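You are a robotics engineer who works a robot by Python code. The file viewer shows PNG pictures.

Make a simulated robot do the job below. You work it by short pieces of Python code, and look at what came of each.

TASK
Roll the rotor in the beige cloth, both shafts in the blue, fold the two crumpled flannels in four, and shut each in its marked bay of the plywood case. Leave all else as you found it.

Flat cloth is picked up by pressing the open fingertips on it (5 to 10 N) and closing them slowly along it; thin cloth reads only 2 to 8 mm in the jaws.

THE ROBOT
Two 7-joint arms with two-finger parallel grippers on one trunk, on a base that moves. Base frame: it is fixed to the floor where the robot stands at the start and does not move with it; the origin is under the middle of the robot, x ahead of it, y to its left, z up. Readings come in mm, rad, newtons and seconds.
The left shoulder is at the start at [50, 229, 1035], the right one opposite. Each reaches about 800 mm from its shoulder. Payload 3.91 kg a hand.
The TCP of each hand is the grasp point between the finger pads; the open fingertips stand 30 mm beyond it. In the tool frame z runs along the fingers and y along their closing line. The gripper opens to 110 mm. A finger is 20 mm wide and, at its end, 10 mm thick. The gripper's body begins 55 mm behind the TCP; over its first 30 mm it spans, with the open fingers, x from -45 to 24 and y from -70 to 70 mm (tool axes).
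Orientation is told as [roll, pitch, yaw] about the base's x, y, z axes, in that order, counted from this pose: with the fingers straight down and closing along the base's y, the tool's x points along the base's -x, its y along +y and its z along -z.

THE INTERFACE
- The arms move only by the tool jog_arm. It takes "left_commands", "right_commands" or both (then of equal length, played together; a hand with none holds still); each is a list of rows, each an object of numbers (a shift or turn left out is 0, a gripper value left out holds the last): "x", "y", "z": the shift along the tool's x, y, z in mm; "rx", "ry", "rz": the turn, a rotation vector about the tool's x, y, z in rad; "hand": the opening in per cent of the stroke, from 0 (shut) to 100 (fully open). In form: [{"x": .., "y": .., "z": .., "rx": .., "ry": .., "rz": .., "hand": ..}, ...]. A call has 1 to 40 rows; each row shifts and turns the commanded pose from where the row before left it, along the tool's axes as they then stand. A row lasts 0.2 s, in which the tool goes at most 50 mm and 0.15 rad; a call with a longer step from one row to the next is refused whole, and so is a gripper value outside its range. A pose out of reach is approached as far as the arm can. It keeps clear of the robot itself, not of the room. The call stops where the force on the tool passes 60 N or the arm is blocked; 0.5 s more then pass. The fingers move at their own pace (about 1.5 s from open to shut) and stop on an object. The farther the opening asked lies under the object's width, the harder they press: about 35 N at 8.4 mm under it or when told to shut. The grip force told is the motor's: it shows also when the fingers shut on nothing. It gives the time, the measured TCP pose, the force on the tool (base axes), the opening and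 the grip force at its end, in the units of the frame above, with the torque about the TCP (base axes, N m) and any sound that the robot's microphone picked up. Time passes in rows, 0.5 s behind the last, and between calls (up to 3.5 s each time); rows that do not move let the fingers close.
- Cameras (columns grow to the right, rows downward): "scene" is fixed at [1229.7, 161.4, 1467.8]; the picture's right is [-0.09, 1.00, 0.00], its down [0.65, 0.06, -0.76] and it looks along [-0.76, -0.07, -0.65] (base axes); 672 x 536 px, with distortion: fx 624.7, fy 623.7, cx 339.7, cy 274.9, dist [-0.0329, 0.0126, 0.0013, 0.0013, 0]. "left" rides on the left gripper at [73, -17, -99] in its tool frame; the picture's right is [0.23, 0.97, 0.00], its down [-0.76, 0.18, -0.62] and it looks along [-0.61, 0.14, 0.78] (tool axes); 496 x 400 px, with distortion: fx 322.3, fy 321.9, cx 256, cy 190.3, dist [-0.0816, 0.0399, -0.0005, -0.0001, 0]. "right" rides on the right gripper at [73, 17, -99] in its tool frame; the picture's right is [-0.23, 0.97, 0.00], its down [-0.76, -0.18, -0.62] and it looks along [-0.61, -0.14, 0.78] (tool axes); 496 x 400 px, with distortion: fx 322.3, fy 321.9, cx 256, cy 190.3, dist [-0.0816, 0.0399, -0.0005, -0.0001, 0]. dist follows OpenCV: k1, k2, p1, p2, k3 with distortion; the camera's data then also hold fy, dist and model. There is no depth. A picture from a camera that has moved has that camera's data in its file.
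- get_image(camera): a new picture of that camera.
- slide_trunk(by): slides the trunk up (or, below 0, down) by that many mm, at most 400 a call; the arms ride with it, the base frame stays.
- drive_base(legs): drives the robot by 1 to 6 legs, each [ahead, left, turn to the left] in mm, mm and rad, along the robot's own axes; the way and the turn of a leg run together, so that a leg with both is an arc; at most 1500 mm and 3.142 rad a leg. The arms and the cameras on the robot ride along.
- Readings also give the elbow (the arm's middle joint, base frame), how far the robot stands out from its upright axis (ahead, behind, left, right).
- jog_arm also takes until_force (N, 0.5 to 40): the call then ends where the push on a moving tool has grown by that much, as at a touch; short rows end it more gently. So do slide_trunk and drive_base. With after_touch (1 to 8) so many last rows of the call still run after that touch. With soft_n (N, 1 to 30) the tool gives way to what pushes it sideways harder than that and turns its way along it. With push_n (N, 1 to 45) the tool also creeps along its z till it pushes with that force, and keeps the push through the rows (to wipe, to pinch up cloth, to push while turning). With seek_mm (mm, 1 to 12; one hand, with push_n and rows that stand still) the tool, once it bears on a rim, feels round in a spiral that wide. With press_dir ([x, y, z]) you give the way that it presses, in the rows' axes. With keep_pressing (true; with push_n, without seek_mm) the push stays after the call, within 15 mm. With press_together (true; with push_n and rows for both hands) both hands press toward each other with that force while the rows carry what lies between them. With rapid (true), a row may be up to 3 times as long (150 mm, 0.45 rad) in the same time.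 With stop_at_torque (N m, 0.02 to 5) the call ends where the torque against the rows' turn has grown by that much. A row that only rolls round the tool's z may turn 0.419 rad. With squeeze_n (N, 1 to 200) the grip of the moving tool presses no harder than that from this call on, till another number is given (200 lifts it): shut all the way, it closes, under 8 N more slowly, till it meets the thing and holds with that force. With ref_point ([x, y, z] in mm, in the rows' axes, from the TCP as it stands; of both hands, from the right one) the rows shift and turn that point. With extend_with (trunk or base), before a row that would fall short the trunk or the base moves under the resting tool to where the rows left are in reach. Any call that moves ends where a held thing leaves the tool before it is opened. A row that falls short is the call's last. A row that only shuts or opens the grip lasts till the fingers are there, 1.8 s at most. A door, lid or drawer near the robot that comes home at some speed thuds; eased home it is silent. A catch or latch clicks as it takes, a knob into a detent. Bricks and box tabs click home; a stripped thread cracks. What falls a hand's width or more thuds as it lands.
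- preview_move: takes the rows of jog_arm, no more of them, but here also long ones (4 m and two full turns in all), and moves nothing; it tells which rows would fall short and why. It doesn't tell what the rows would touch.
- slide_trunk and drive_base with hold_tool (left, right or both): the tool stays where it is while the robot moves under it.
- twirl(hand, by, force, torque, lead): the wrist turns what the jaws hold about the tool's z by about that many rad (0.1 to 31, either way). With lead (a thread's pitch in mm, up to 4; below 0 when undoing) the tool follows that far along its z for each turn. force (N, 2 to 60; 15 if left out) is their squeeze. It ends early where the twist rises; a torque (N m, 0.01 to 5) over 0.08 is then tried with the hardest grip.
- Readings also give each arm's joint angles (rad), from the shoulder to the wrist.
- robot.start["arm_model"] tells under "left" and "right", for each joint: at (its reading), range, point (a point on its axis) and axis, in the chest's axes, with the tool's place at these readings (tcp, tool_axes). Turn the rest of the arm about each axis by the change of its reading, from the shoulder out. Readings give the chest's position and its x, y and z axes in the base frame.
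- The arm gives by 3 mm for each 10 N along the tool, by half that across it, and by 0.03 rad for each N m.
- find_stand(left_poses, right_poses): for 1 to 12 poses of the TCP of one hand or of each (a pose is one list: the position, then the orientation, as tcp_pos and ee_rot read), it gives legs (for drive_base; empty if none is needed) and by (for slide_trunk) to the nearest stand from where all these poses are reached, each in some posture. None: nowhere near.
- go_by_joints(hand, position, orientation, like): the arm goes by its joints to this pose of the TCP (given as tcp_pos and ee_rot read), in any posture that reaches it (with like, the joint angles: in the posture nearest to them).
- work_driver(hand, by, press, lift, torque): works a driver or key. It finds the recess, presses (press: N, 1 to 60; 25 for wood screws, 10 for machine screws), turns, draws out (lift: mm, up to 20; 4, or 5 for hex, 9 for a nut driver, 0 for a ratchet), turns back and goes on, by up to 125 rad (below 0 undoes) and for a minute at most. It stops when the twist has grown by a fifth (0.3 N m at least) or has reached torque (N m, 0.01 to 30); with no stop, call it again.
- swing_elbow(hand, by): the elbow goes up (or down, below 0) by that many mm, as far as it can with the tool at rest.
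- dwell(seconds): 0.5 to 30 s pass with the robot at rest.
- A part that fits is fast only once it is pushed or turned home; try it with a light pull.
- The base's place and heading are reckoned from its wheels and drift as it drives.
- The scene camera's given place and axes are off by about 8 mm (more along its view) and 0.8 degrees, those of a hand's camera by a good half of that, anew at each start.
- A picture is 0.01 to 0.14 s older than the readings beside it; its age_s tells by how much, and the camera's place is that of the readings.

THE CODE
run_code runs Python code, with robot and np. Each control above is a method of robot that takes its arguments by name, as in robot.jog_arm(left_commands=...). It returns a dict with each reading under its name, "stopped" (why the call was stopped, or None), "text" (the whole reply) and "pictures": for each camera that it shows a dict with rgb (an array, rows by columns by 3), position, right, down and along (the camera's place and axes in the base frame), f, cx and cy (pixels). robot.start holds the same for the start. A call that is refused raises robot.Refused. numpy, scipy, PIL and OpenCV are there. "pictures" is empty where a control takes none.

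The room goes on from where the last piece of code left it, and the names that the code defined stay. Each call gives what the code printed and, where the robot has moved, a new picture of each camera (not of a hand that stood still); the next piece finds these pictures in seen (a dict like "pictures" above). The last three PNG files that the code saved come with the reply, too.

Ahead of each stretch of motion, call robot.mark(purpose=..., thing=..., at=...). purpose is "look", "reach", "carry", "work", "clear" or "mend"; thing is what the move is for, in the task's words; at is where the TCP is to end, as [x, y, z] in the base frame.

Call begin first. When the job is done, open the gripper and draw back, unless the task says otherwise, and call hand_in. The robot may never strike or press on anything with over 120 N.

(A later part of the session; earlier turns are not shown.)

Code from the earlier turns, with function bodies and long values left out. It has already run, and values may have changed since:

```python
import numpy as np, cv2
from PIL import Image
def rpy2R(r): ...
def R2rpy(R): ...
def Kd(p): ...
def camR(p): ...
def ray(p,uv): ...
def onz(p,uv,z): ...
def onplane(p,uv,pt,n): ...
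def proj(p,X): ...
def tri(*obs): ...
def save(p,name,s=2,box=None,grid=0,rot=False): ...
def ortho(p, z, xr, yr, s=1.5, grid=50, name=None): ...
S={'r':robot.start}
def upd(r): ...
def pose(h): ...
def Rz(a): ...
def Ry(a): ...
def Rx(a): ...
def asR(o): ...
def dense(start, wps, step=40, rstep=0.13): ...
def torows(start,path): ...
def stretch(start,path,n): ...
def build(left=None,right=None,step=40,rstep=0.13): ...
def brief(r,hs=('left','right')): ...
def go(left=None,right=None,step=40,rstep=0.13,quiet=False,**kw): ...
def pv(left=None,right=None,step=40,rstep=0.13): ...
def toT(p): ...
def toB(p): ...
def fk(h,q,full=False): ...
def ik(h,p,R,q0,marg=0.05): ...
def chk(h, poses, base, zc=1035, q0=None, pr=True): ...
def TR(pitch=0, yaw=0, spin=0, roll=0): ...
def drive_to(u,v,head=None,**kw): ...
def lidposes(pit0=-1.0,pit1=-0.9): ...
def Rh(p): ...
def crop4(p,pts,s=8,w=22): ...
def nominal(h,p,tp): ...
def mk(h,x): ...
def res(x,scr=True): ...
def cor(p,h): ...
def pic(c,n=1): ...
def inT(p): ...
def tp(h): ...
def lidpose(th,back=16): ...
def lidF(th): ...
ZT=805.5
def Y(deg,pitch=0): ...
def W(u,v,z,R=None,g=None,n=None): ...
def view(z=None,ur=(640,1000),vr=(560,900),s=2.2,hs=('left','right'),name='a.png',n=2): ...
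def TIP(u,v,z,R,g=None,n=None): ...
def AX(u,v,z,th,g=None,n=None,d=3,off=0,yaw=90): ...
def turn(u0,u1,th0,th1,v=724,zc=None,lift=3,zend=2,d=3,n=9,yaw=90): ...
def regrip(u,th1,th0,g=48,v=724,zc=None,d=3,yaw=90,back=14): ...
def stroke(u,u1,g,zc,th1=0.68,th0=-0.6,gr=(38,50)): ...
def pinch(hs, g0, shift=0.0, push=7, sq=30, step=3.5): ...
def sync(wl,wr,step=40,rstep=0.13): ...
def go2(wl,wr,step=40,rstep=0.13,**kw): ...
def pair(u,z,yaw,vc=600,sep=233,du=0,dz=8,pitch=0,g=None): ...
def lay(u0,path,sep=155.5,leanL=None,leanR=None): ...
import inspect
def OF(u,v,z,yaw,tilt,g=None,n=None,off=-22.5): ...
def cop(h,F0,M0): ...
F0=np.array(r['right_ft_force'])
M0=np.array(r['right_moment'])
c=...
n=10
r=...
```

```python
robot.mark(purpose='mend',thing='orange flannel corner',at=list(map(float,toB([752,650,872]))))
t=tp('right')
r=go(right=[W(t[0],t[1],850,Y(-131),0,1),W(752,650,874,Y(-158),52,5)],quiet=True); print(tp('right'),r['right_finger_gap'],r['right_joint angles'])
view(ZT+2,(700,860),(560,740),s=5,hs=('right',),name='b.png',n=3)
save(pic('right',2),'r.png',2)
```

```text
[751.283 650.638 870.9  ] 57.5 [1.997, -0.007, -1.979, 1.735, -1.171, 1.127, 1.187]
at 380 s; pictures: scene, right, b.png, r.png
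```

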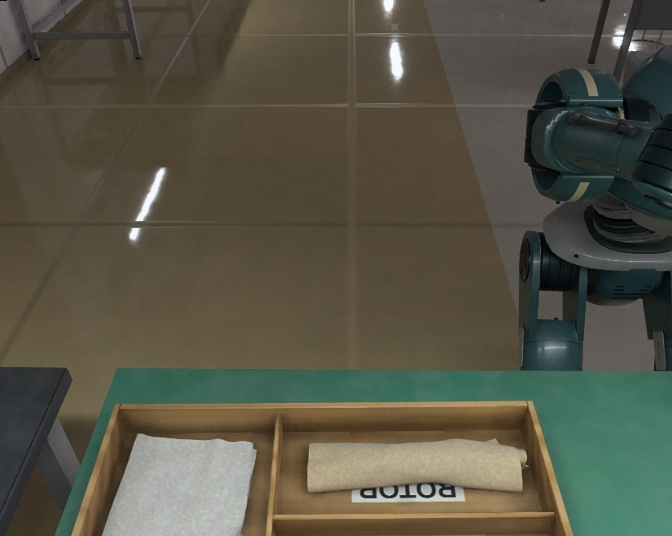

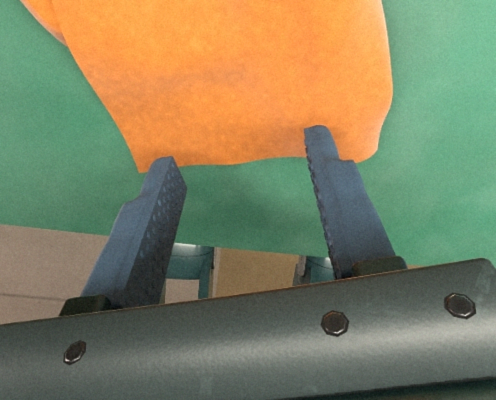

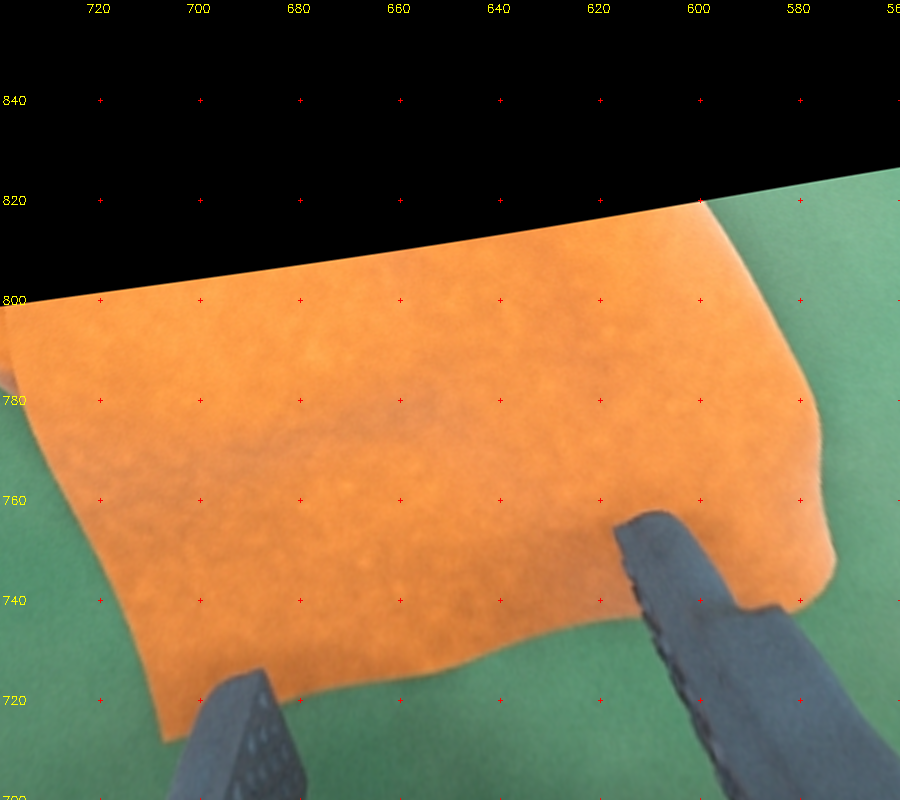

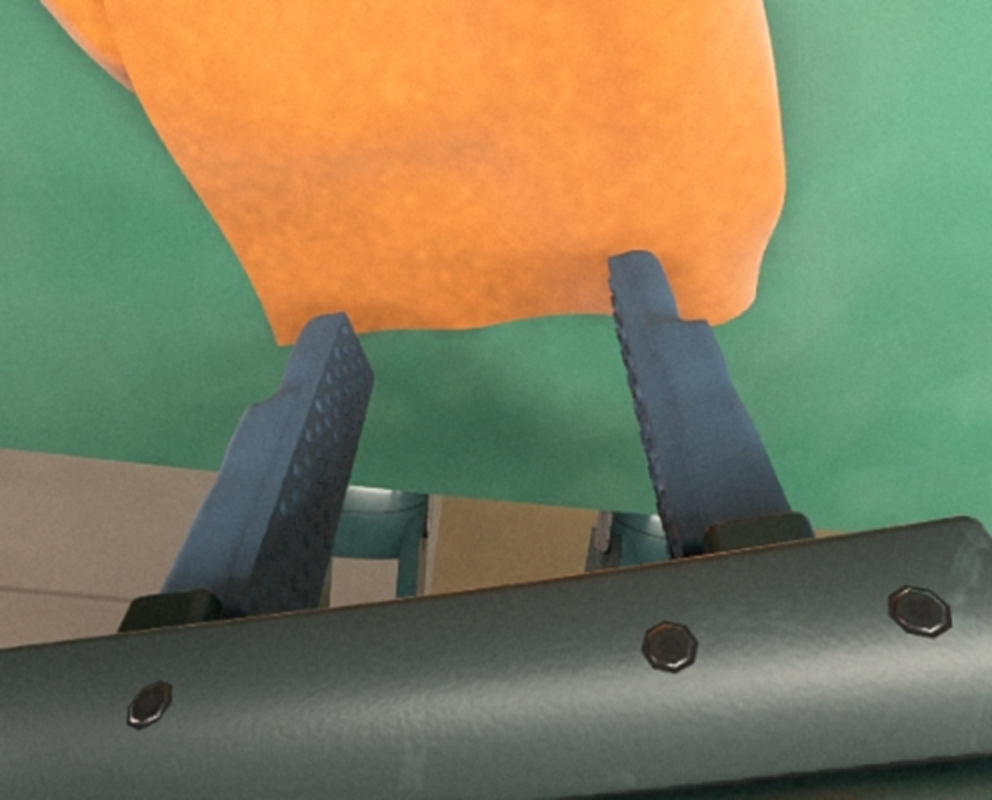

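```python
robot.mark(purpose='mend',thing='orange flannel corner',at=list(map(float,toB([742,664,835]))))
RD=Y(-163)@Rx(-0.008)
r=go(right=[W(743,663,856,RD,52,2),W(742,664,841,RD,52,2)],quiet=True)
F0=np.array(r['right_ft_force']);M0=np.array(r['right_moment'])
r=upd(robot.jog_arm(right_commands=[{}]*6,push_n=9)); c=cop('right',F0,M0); print(tp('right'),r['right_ee_rot'],c)
rx=float(np.clip(-c[0]/33*0.010,-0.012,0.012)) if abs(c[0])>12 else 0.0
n=15
r=upd(robot.jog_arm(right_commands=[{'rx':rx},{}]+[{'hand':float(52*(1-(i+1)/n))} for i in range(n)]+[{}]*3,push_n=9,squeeze_n=30,ref_point=[0,0,30])); print('gap',r['right_finger_gap'],tp('right'),r['right_ee_rot'])
save(pic('right',2),'r.png',2)
```

```text
[741.996 664.002 834.6  ] [0.014, -0.002, -2.767] (np.float64(2.98279588799028), array([-1.1,  1.5, -7.9]), array([-69., -16.,  10.]))
gap 11.6 [742.095 663.994 834.7  ] [0.016, 0.003, -2.765]
at 394 s; pictures: scene, right, r.png
```

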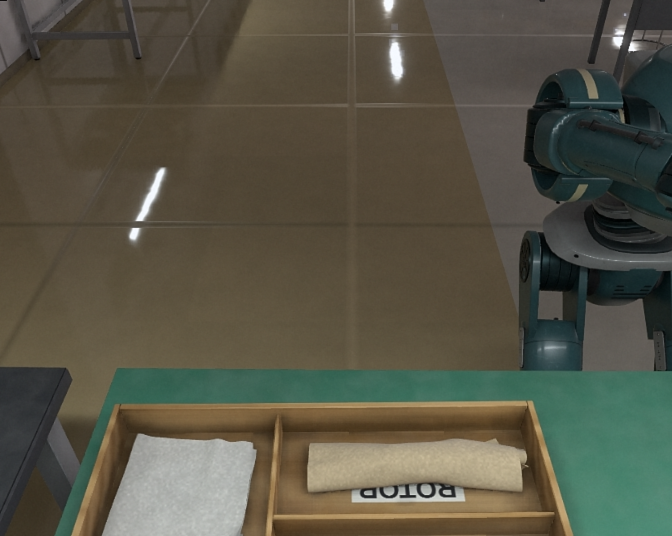

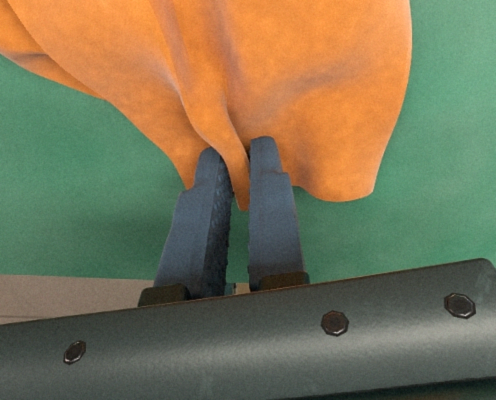

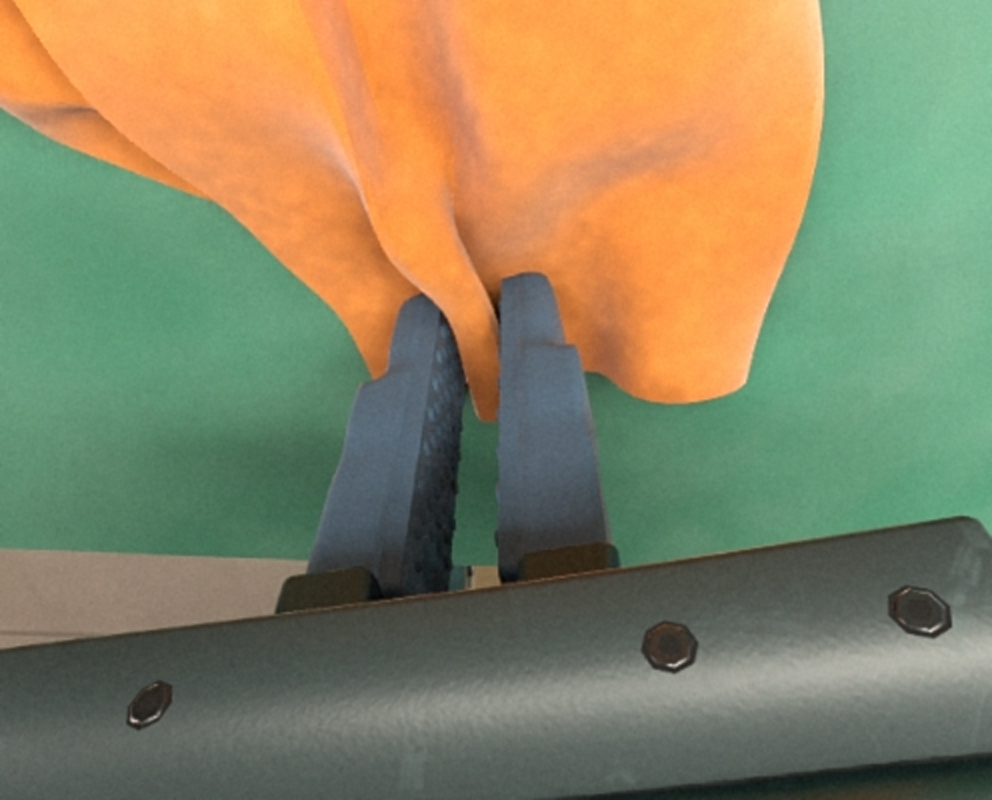

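```python
print(S['r']['text'][:900])
r=upd(robot.jog_arm(right_commands=[{'z':-2.0,'hand':0},{'hand':0},{},{}],squeeze_n=30)); print('gap',r['right_finger_gap'],r['right_gripper_force'],tp('right'),r['right_ft_force'])
save(pic('right',2),'r.png',2)
```

```text
time_s: 393.6
left_tcp_pos: [921.1, 914.1, 865.7]
left_ee_rot: [0.002, -0.001, 0.857]
left_ft_force: [0.2, -0.2, 0.2]
left_mean force: [0.1, -0.29, 0.14]
left_moment: [0.01, 0.01, -0.02]
left_finger_gap: 2.0
left_gripper_force: 35.3
left_joint angles: [1.745, 0.538, -1.95, 1.065, -1.297, 1.398, -1.894]
left_elbow: [640.1, 1008.9, 1101.9]
right_tcp_pos: [688.1, 719.8, 834.7]
right_ee_rot: [0.016, 0.003, -2.765]
right_ft_force: [1.2, -1.9, 9.4]
right_mean force: [0.9, -1.39, 9.2]
right_moment: [-0.08, -0.04, 0.0]
right_finger_gap: 11.6
right_gripper_force: 26.1
right_joint angles: [1.951, -0.093, -2.035, 1.709, -1.22, 1.07, 1.326]
right_elbow: [702.1, 458.0, 1166.9]
right joints allow a turn about the tool's z of: [1.92, -4.363]
trunk travel left (down, up): [-281.0, 222.0]
robot x, y, heading: [352.0, 611.8, 0.087]
stands out: [650.0, 300.0, 440.0, 300.0]
chest position: [349.2, 611.1, 10
gap 11.6 25.8 [742.394 663.971 835.   ] [0.2, -0.7, 4.4]
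at 395 s; pictures: scene, r.png
```

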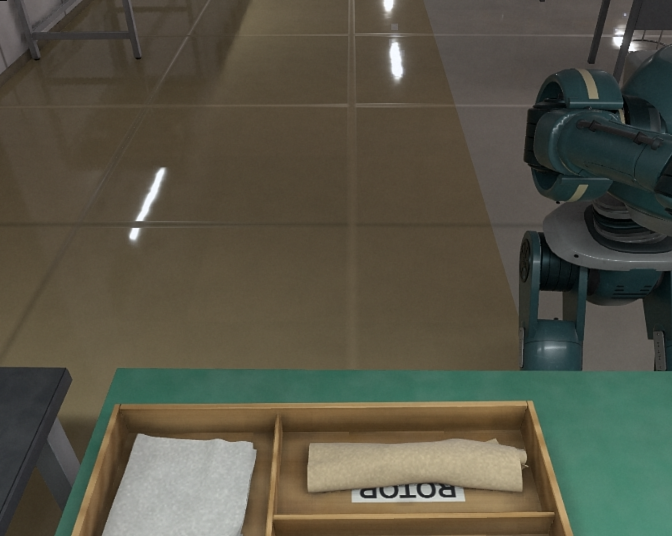

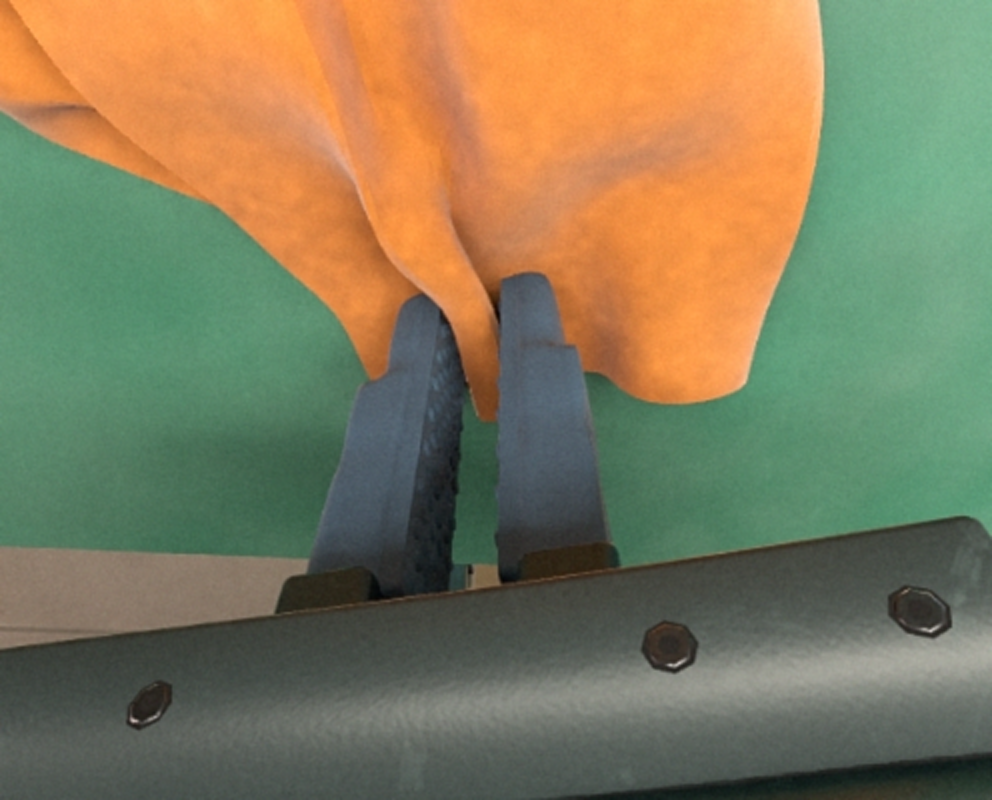

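```python
r=upd(robot.jog_arm(right_commands=[{'z':-1.5,'hand':0},{'hand':0},{'z':-3},{'z':-4},{},{}],squeeze_n=55)); print('gap',r['right_finger_gap'],r['right_gripper_force'],tp('right'),r['right_ft_force'])
save(pic('right',2),'r.png',2)
```

```text
gap 11.6 25.6 [741.996 664.002 842.1  ] [0.2, 0.1, 0.0]
at 396 s; pictures: scene, right, r.png
```

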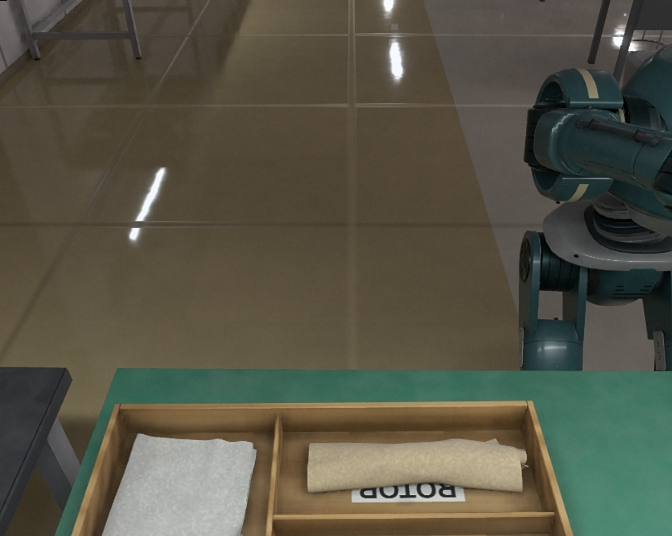

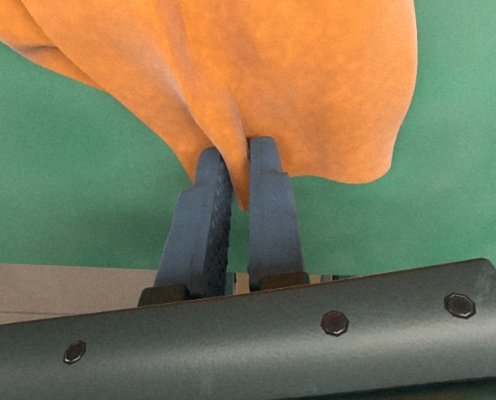

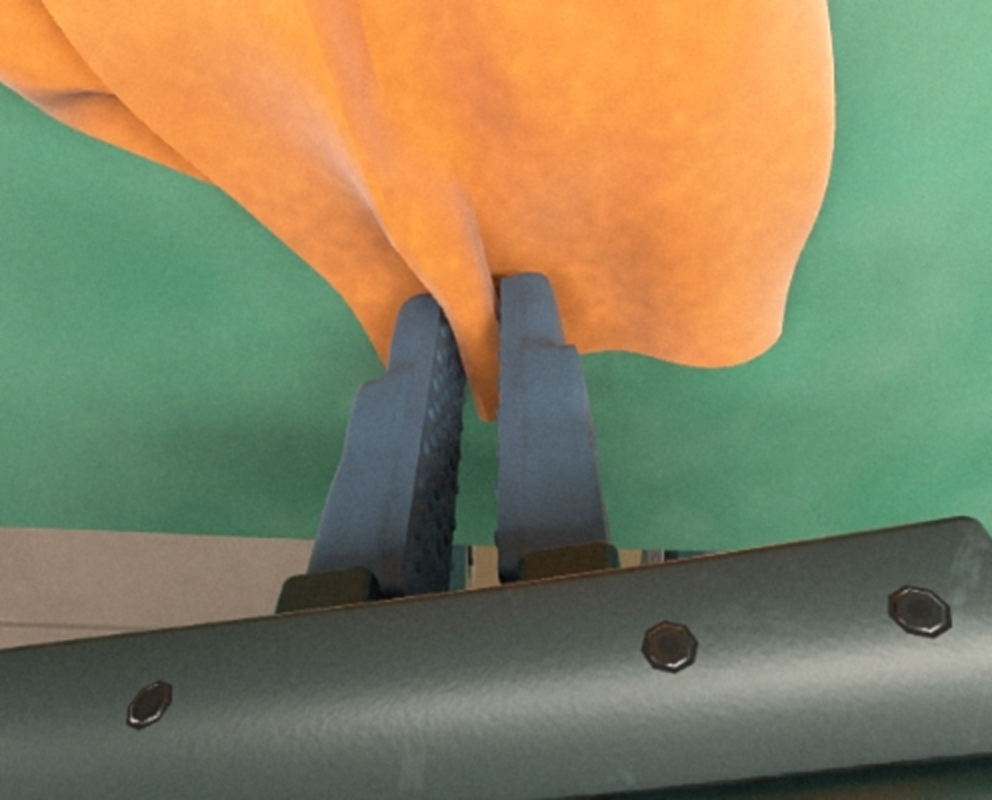

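```python
wl=[W(975,825,960,Y(52)),W(955,770,1070,Y(70,-0.1)),W(935,668,1150,Y(95,-0.25))]
wr=[W(738,630,960,Y(-152)),W(738,540,1080,Y(-138)),W(752,406,1165,Y(-125))]
print(Y(0,-0.25)[:,2])
L,Rr=sync(wl,wr,35); print([int(np.linalg.norm(a[0]-b[0])) for a,b in zip(L,Rr)])
pv(L,Rr,49.9,0.1499)
```

```text
[ 0.247  0.019 -0.969]
[304, 305, 306, 306, 308, 310, 311, 314, 316, 316, 316, 317, 318, 319]
rows 14 | every row is in reach
at 396 s; pictures: scene
```

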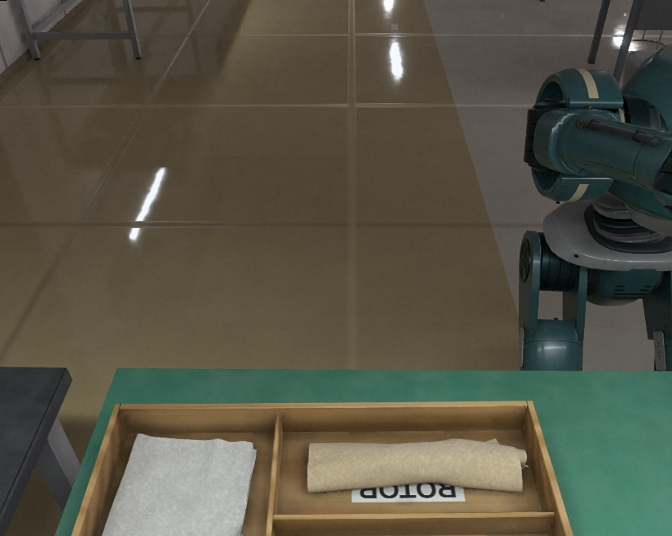

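```python
robot.mark(purpose='work',thing='orange flannel',at=list(map(float,wl[-1][0])))
r=go2(wl,wr,35)
a=pic('left',2);b=pic('right',2)
Image.fromarray(np.hstack([np.asarray(a['rgb']).astype(np.uint8),np.asarray(b['rgb']).astype(np.uint8)])).resize((1984,800)).save('a.png')
```

```text
sep [304, 305, 306, 306, 308, 310, 311, 314, 316, 316, 316, 317, 318, 319]
t 399.4 stopped: None base [352.0, 611.8, 0.087] chest [349.7, 611.3, 1061.1]
  left [880.8, 739.0, 1149.5] [-0.251, 0.023, 1.738] F [0.4, -0.3, 0.2] M [0.01, 0.08, -0.04] gap 2.0 34.7 elb [612.9, 922.0, 1251.0] q [2.258, 0.253, -1.826, 1.107, -1.134, 1.639, -0.67]
  right [715.9, 462.1, 1164.5] [0.0, 0.002, -2.107] F [0.1, 0.1, -0.7] M [0.01, 0.01, 0.0] gap 11.2 26.2 elb [596.1, 208.9, 1243.9] q [2.426, 0.733, -1.682, 1.74, -0.848, 1.902, 0.147]
  >> left joints allow a turn about the tool's z of: [2.269, -3.84]
  >> right joints allow a turn about the tool's z of: [3.142, -3.142]
at 399 s; pictures: scene, right, left, a.png
```

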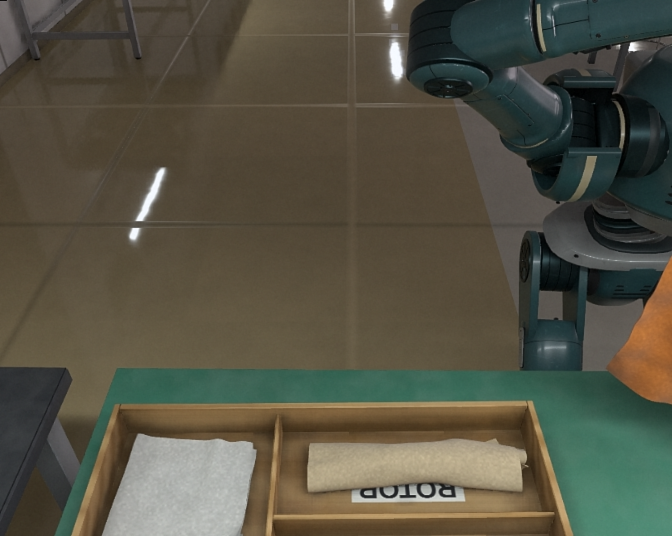

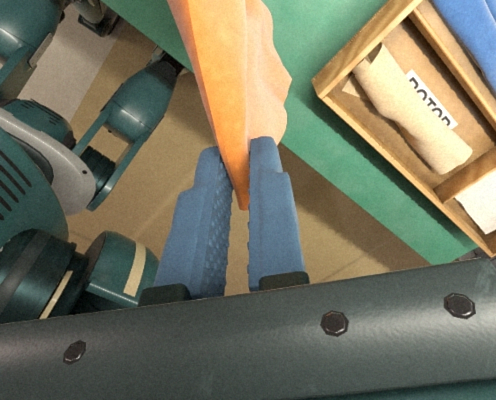

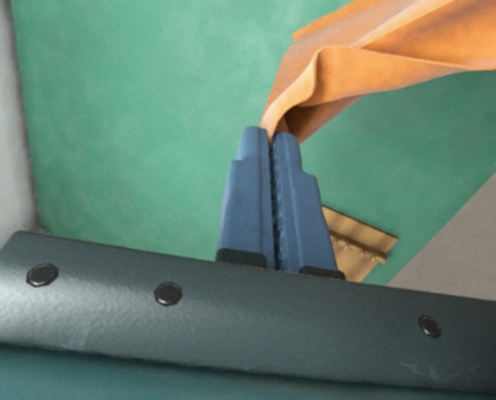

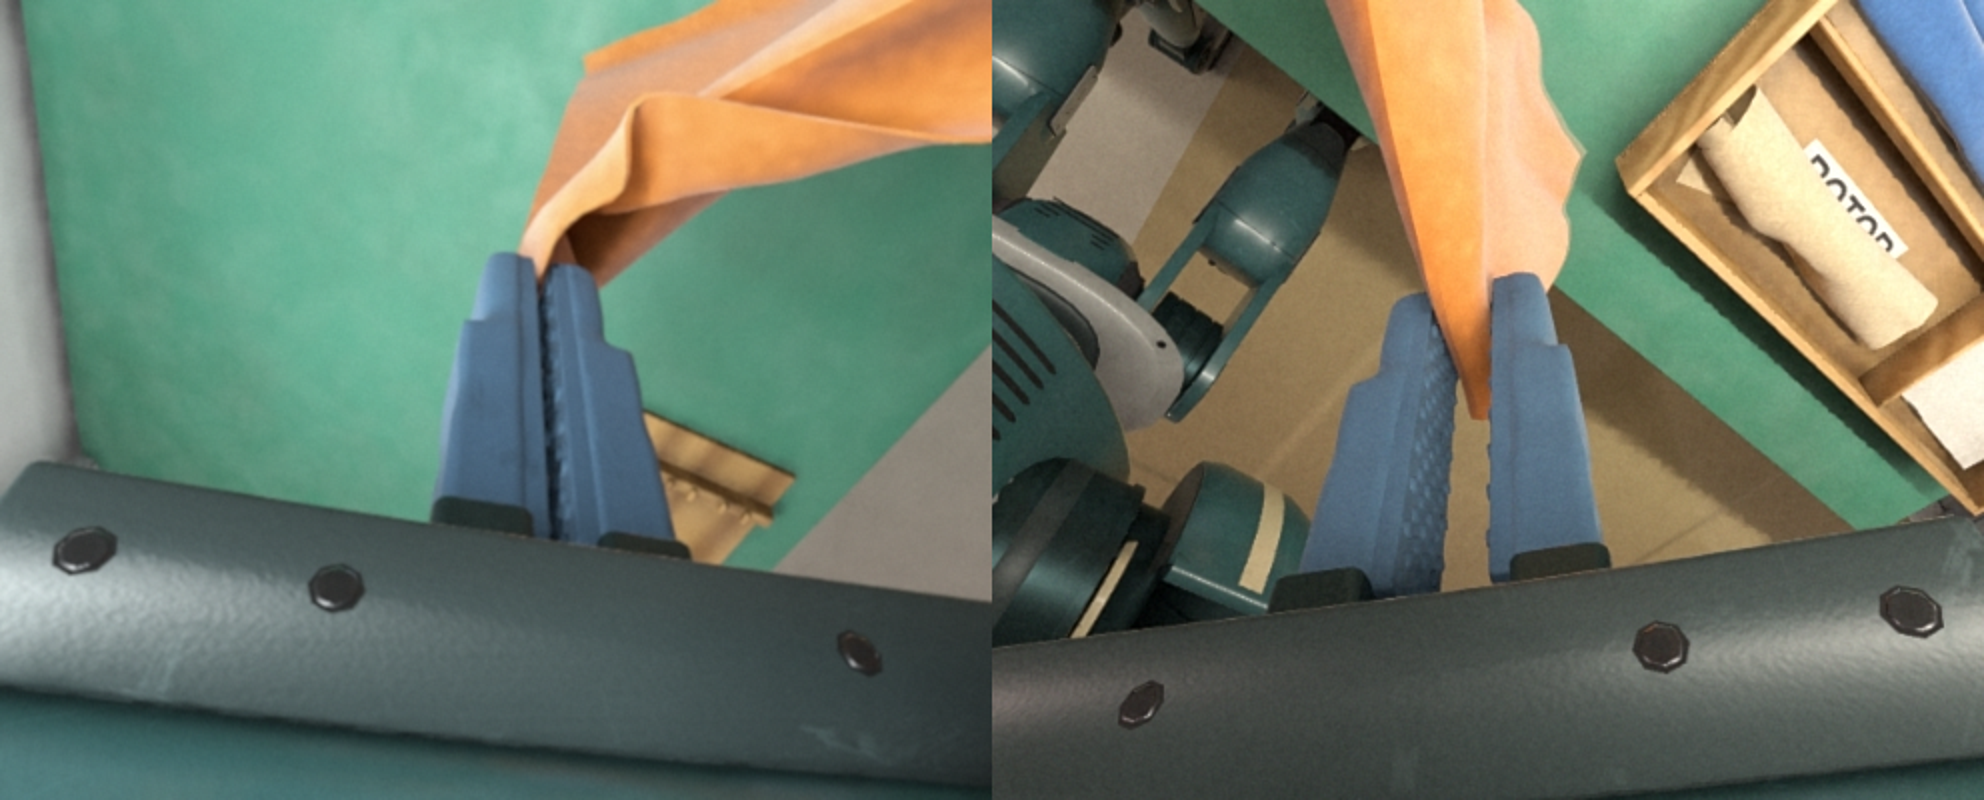

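```python
a=pic('left',8); b=pic('right',4); s_=pic('scene',4)
save(a,'l.png',5,box=(230,0,430,170))
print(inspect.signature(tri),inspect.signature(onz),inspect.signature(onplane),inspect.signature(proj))
aT,bT,sT=inT(a),inT(b),inT(s_)
print('C', tri([(bT,(295,77)),(sT,(608-5.5,371-8.5))]) if True else '')
for z in (860,840,820): print(z,'B?',onz(aT,(293,33),z),'C',onz(bT,(295,77),z))
```

```text
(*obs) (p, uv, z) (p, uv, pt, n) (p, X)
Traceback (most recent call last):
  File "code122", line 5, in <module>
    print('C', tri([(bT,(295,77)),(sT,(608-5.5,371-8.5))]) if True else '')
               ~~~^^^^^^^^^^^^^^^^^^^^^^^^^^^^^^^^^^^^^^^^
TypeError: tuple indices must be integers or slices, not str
at 403 s; pictures: l.png
```

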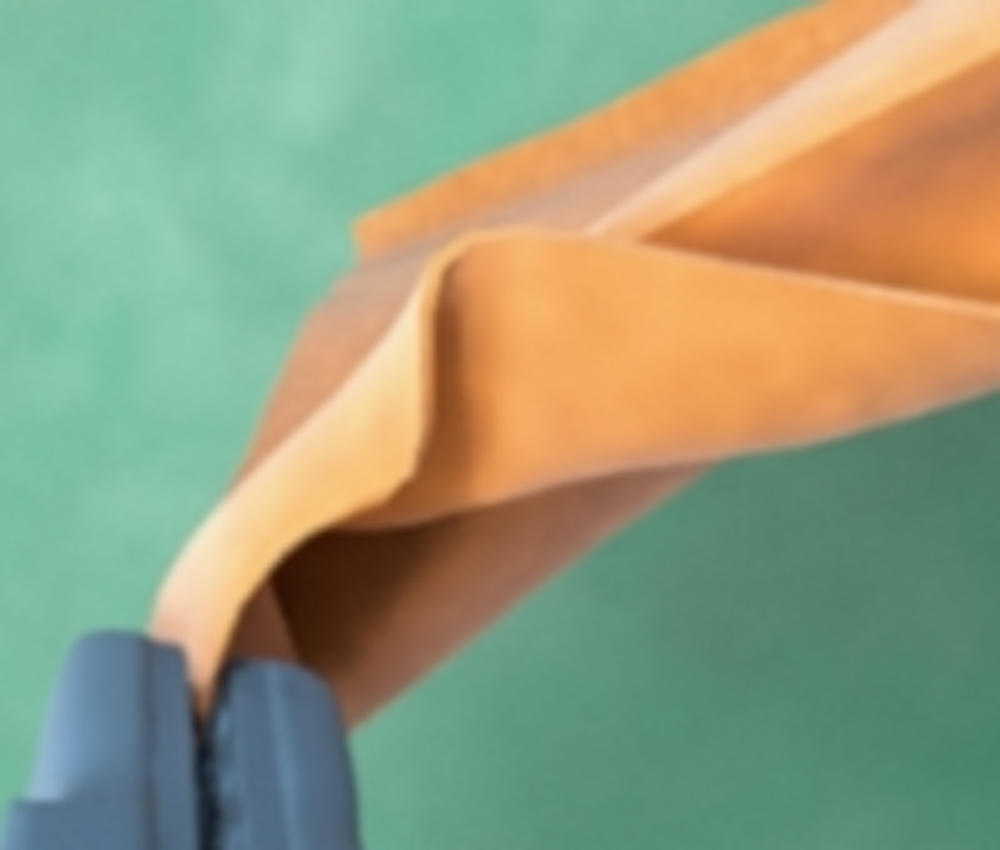

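```python
print('C', tri((bT,(295,77)),(sT,(608-5.5,371-8.5))))
for z in (880,860,840,820): print(z,'B?',onz(aT,(301,44),z).round(0),'C',onz(bT,(295,77),z).round(0))
for nm,px in (('tip',(313,94)),('bend',(325,46))):
    print(nm,[onz(aT,px,z).round(0) for z in (1125,1110,1095)])
```

```text
C (array([762.5, 351.7, 939.3]), [2.8, 2.8])
880 B? [957. 666. 880.] C [751. 330. 880.]
860 B? [958. 670. 860.] C [747. 324. 860.]
840 B? [959. 673. 840.] C [744. 317. 840.]
820 B? [960. 677. 820.] C [741. 311. 820.]
tip [array([ 933.,  636., 1125.]), array([ 932.,  640., 1110.]), array([ 931.,  645., 1095.])]
bend [array([ 936.,  618., 1125.]), array([ 936.,  620., 1110.]), array([ 935.,  623., 1095.])]
at 403 s; pictures: none, as the robot has not moved
```

```python
wl=[W(935,662,1115,Y(72,-0.22)),W(905,684,1068,Y(50,-0.15)),W(860,718,1012,Y(30,-0.05)),W(815,752,950,Y(16)),W(768,786,884,Y(10))]
wr=[W(758,400,1085,Y(-125)),W(742,414,1028,Y(-124)),W(720,438,985,Y(-120)),W(702,462,945,Y(-115)),W(695,484,905,Y(-110))]
L,Rr=sync(wl,wr,30); print([int(np.linalg.norm(a[0]-b[0])) for a,b in zip(L,Rr)])
pv(L,Rr,49.9,0.1499)
```

```text
[320, 319, 318, 317, 317, 317, 317, 317, 316, 315, 314, 312, 311, 311, 310, 310, 311]
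rows 17 | every row is in reach
at 403 s; pictures: scene
```

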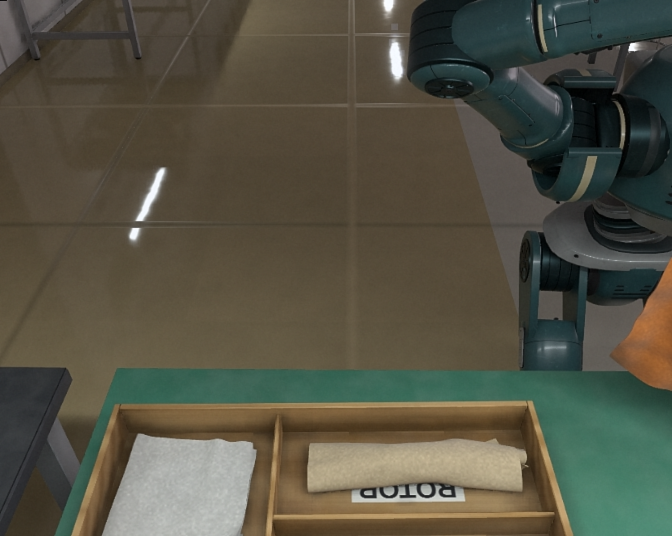

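```python
robot.mark(purpose='work',thing='orange flannel',at=list(map(float,wl[-1][0])))
r=go2(wl,wr,30)
view(ZT+3,(600,1020),(320,880),s=1.7,name='a.png',n=2)
```

```text
sep [320, 319, 318, 317, 317, 317, 317, 317, 316, 315, 314, 312, 311, 311, 310, 310, 311]
t 406.9 stopped: None base [352.0, 611.8, 0.087] chest [349.6, 611.2, 1061.3]
  left [704.1, 844.1, 884.7] [-0.002, 0.002, 0.254] F [0.2, -0.3, 0.0] M [0.03, 0.01, 0.04] gap 2.0 35.1 elb [549.0, 1096.9, 1122.0] q [1.913, 0.937, -1.918, 2.154, -1.438, 1.405, -1.801]
  right [655.5, 536.9, 905.3] [-0.002, 0.0, -1.845] F [0.2, 0.2, 0.0] M [-0.02, 0.04, 0.0] gap 11.2 26.0 elb [673.0, 246.1, 1169.9] q [2.016, 0.611, -1.876, 2.313, -1.321, 1.302, 0.4]
  >> left joints allow a turn about the tool's z of: [1.222, -4.887]
  >> right joints allow a turn about the tool's z of: [3.142, -3.316]
at 407 s; pictures: scene, right, left, a.png
```

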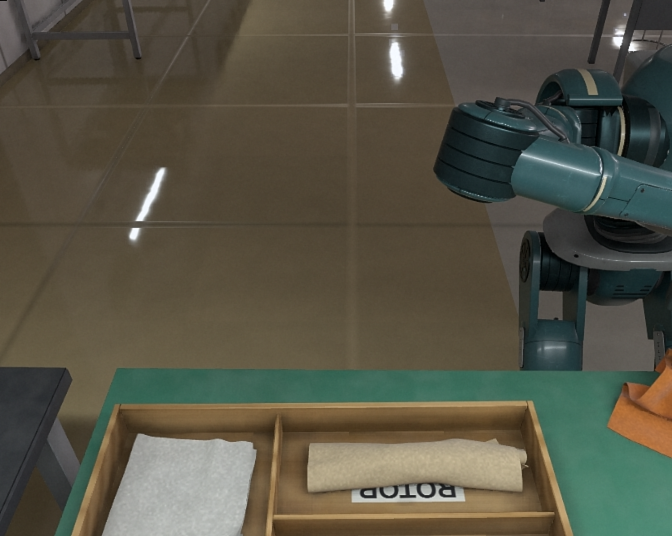

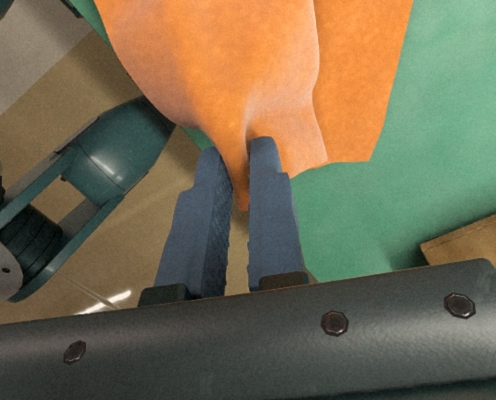

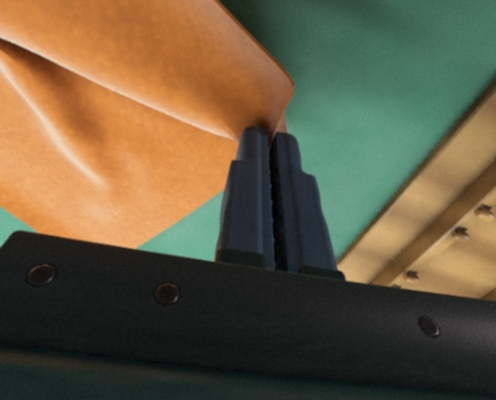

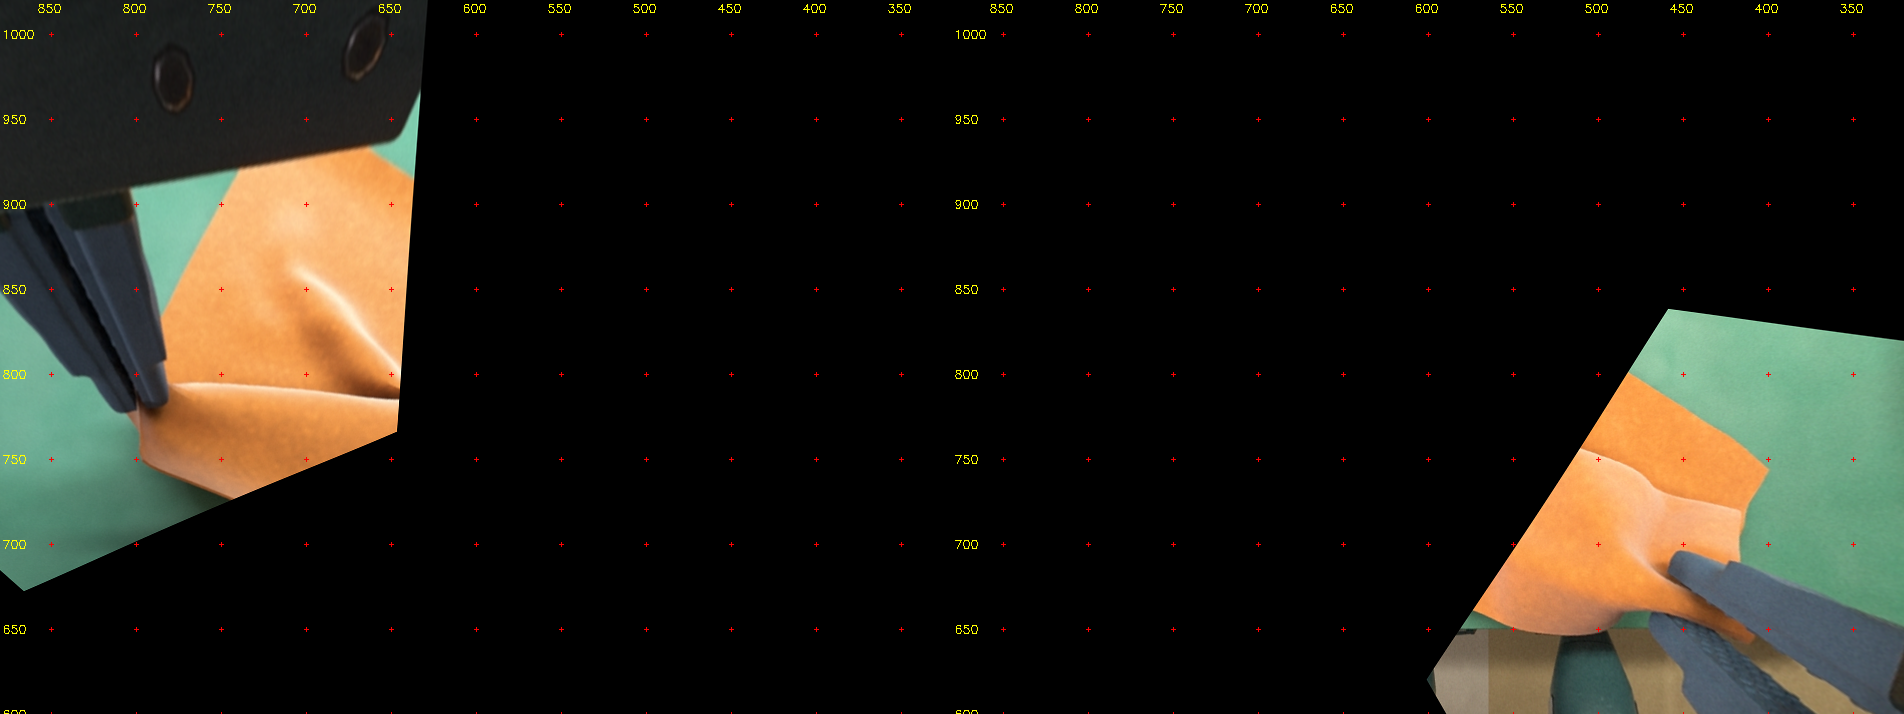

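```python
robot.mark(purpose='clear',thing='orange flannel',at=list(map(float,toB([712,492,872]))))
r=go2([W(755,793,876,Y(11))],[W(712,492,870,Y(-108))],25,quiet=True)
r=go(right=[W(712,492,872,Y(-108),44,2),W(714,490,880,Y(-108),44,2)],quiet=True); print(r['right_finger_gap'])
robot.mark(purpose='reach',thing='orange flannel corner',at=list(map(float,toB([925,680,905]))))
wl=[W(750,796,873,Y(11)),W(745,799,870,Y(12)),W(742,800,868,Y(12))]
wr=[W(730,492,935,Y(-102),44),W(840,570,945,Y(-72),44),W(922,680,905,Y(-46),44)]
L,Rr=sync(wl,wr,40); pv(L,Rr,49.9,0.1499)
r=go2(wl,wr,40)
view(ZT+1,(840,1000),(620,800),s=5,hs=('right',),name='b.png',n=3)
```

```text
sep [307, 304]
48.3
rows 11 | every row is in reach
sep [306, 310, 296, 283, 272, 264, 259, 241, 229, 221, 219]
t 411.7 stopped: None base [352.0, 611.8, 0.087] chest [349.6, 611.1, 1061.3]
  left [676.9, 855.7, 867.7] [0.007, -0.003, 0.288] F [-0.1, -0.3, 0.0] M [0.02, -0.02, 0.04] gap 2.0 34.7 elb [530.0, 1111.0, 1115.0] q [1.916, 1.014, -1.974, 2.26, -1.503, 1.381, -1.735]
  right [866.3, 749.6, 903.3] [-0.005, 0.002, -0.726] F [0.6, -0.4, -0.2] M [0.07, 0.09, -0.01] gap 48.3 0.0 elb [707.1, 495.9, 1102.2] q [1.719, -0.211, -1.749, 0.796, -1.318, 1.529, -1.344]
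  >> left joints allow a turn about the tool's z of: [1.222, -4.712]
  >> right joints allow a turn about the tool's z of: [4.363, -1.571]
at 412 s; pictures: scene, right, left, b.png
```

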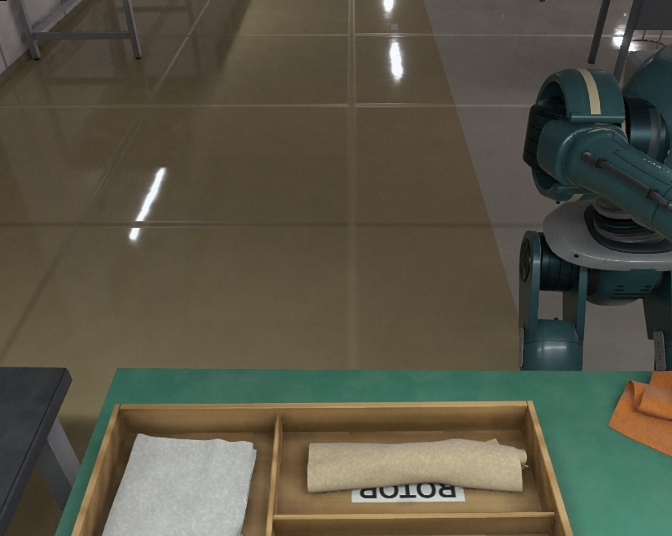

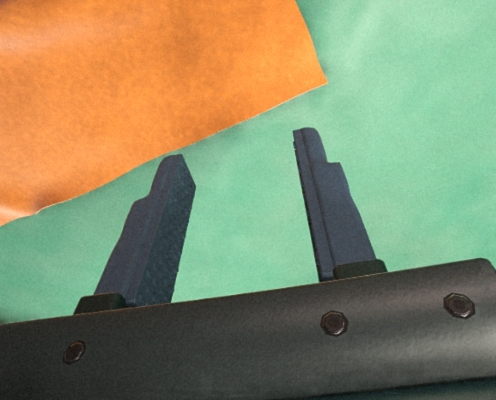

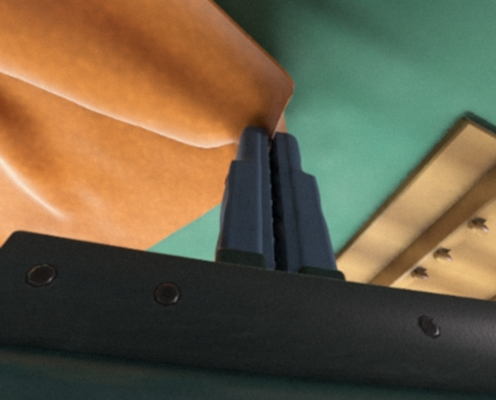

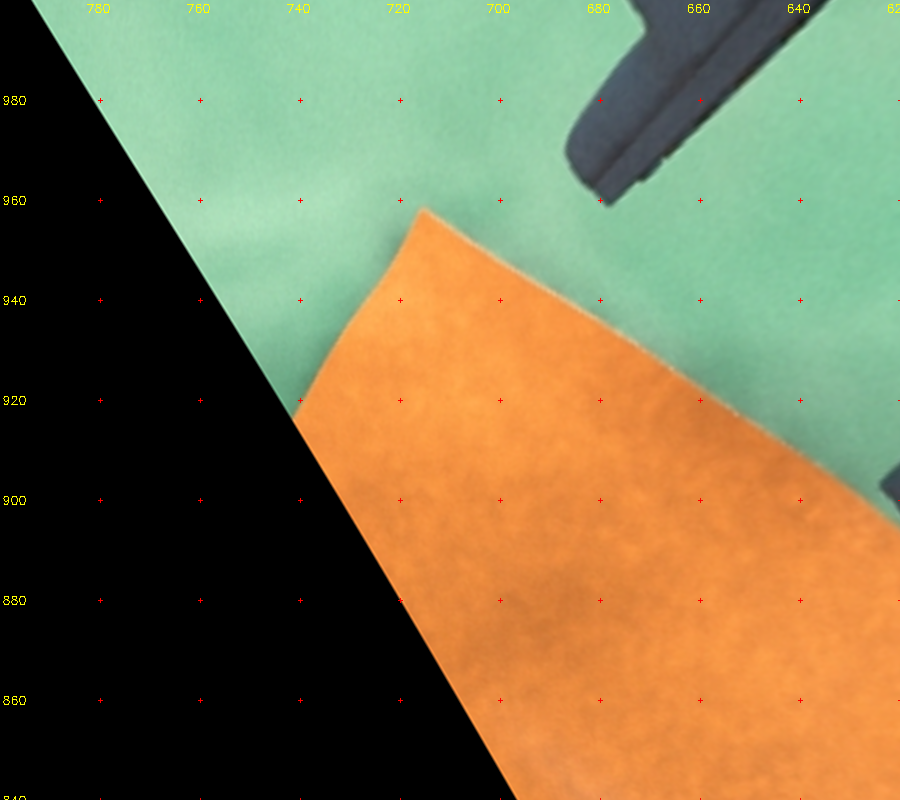

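```python
def pinch2(h,g0,push=8.5):
    r=S['r']; F0=np.array(r[h+'_ft_force']);M0=np.array(r[h+'_moment'])
    r=upd(robot.jog_arm(**{h+'_commands':[{}]*6},push_n=push)); c=cop(h,F0,M0); print(tp(h),r[h+'_ee_rot'],c)
    rx=float(np.clip(-c[0]/33*0.012,-0.012,0.012)) if abs(c[0])>12 else 0.0
    n=int(np.ceil(g0/3.5))
    r=upd(robot.jog_arm(**{h+'_commands':[{'rx':rx},{}]+[{'hand':float(g0*(1-(i+1)/n))} for i in range(n)]+[{}]*3},push_n=push,squeeze_n=30,ref_point=[0,0,30]))
    print('gap',r[h+'_finger_gap'],r[h+'_gripper_force'],tp(h)); return r
robot.mark(purpose='reach',thing='orange flannel corner',at=list(map(float,toB([915,693,835]))))
r=go(right=[W(916,691,866,Y(-44),44,2),W(914.6,693.4,841,Y(-43),44,2)],quiet=True)
r=pinch2('right',44)
save(pic('right',2),'r.png',2)
```

```text
[915.013 693.41  833.6  ] [0.006, -0.004, -0.674] (np.float64(-8.902594992159619), array([ 0.5, -0.7, -8.9]), array([102., -81.,  -1.]))
gap 2.4 34.7 [915.044 693.808 833.6  ]
at 421 s; pictures: scene, right, r.png
```

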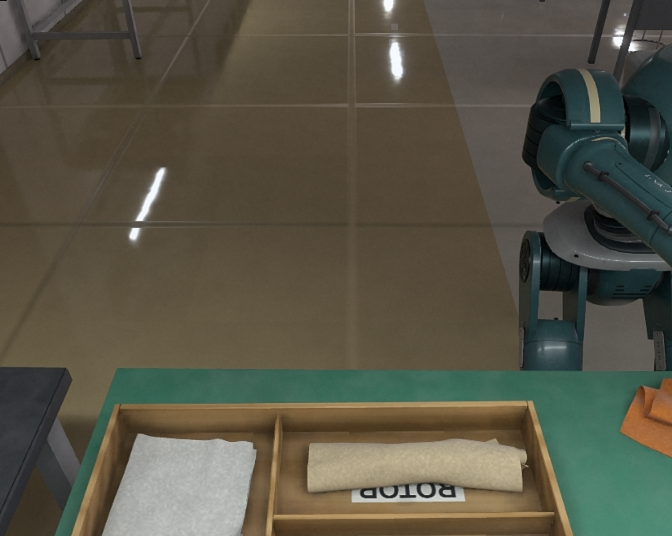

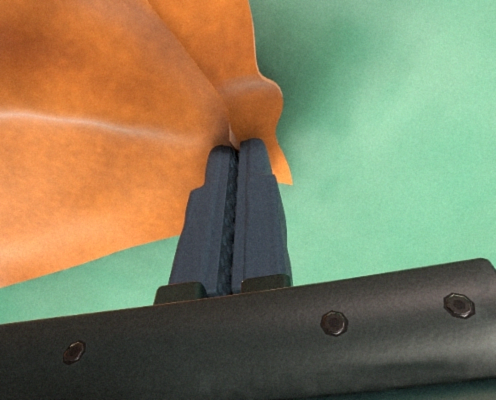

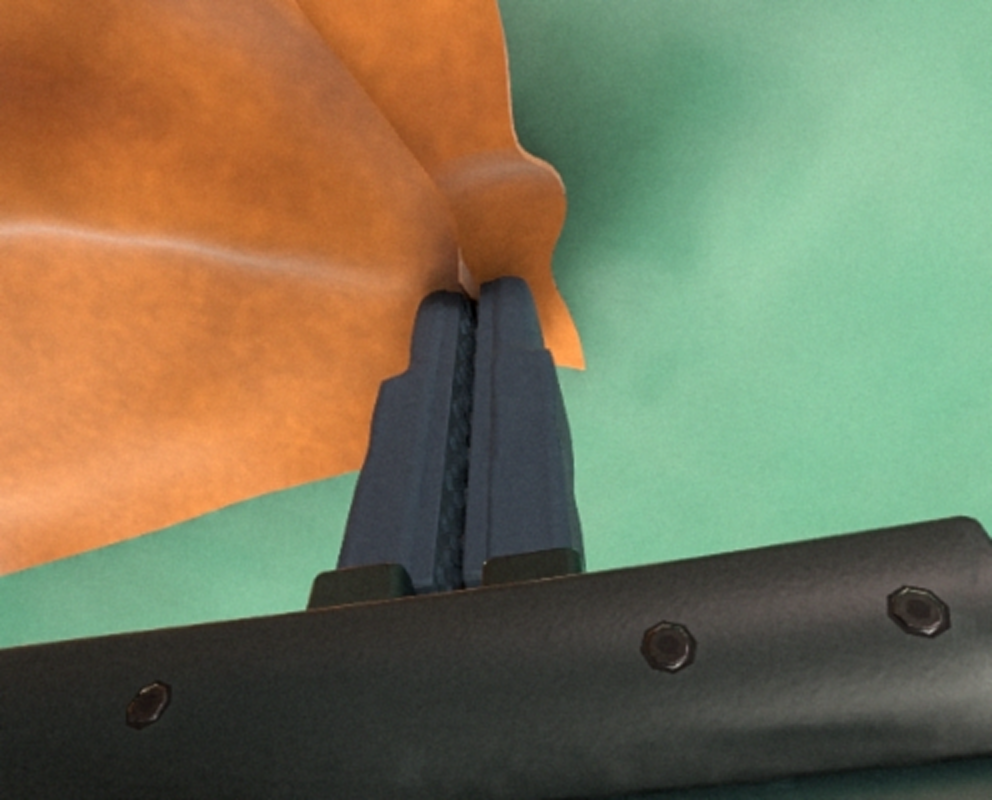

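```python
wl=[W(752,795,930,Y(8)),W(800,775,1040,Y(-5,-0.1)),W(885,745,1150,Y(-18,-0.3)),W(975,714,1222,Y(-25,-0.5))]
wr=[W(918,675,920,Y(-50)),W(930,610,1035,Y(-68,-0.15)),W(950,535,1145,Y(-88,-0.35)),W(975,488,1215,Y(-100,-0.5))]
L,Rr=sync(wl,wr,35); print([int(np.linalg.norm(a[0]-b[0])) for a,b in zip(L,Rr)])
pv(L,Rr,49.9,0.1499)
def MP(u,z,p,yl=-25,yr=-100,sep=230,vc=601,dz=-7,du=0):
    return TIP(u,vc+sep/2,z,Y(yl,p)),TIP(u+du,vc-sep/2,z+dz,Y(yr,p))
sw=[MP(975,1165,-0.45),MP(940,1140,-0.35),MP(885,1110,-0.2),MP(815,1052,-0.05),MP(750,988,0.05),MP(700,930,0.1)]
L,Rr=sync(wl+[s[0] for s in sw],wr+[s[1] for s in sw],48); pv(L,Rr,49.9,0.1499)
```

```text
[205, 205, 205, 204, 205, 207, 210, 209, 210, 212, 215, 219, 219, 220, 222, 226]
rows 16 | every row is in reach
rows 22 | every row is in reach
at 421 s; pictures: scene
```

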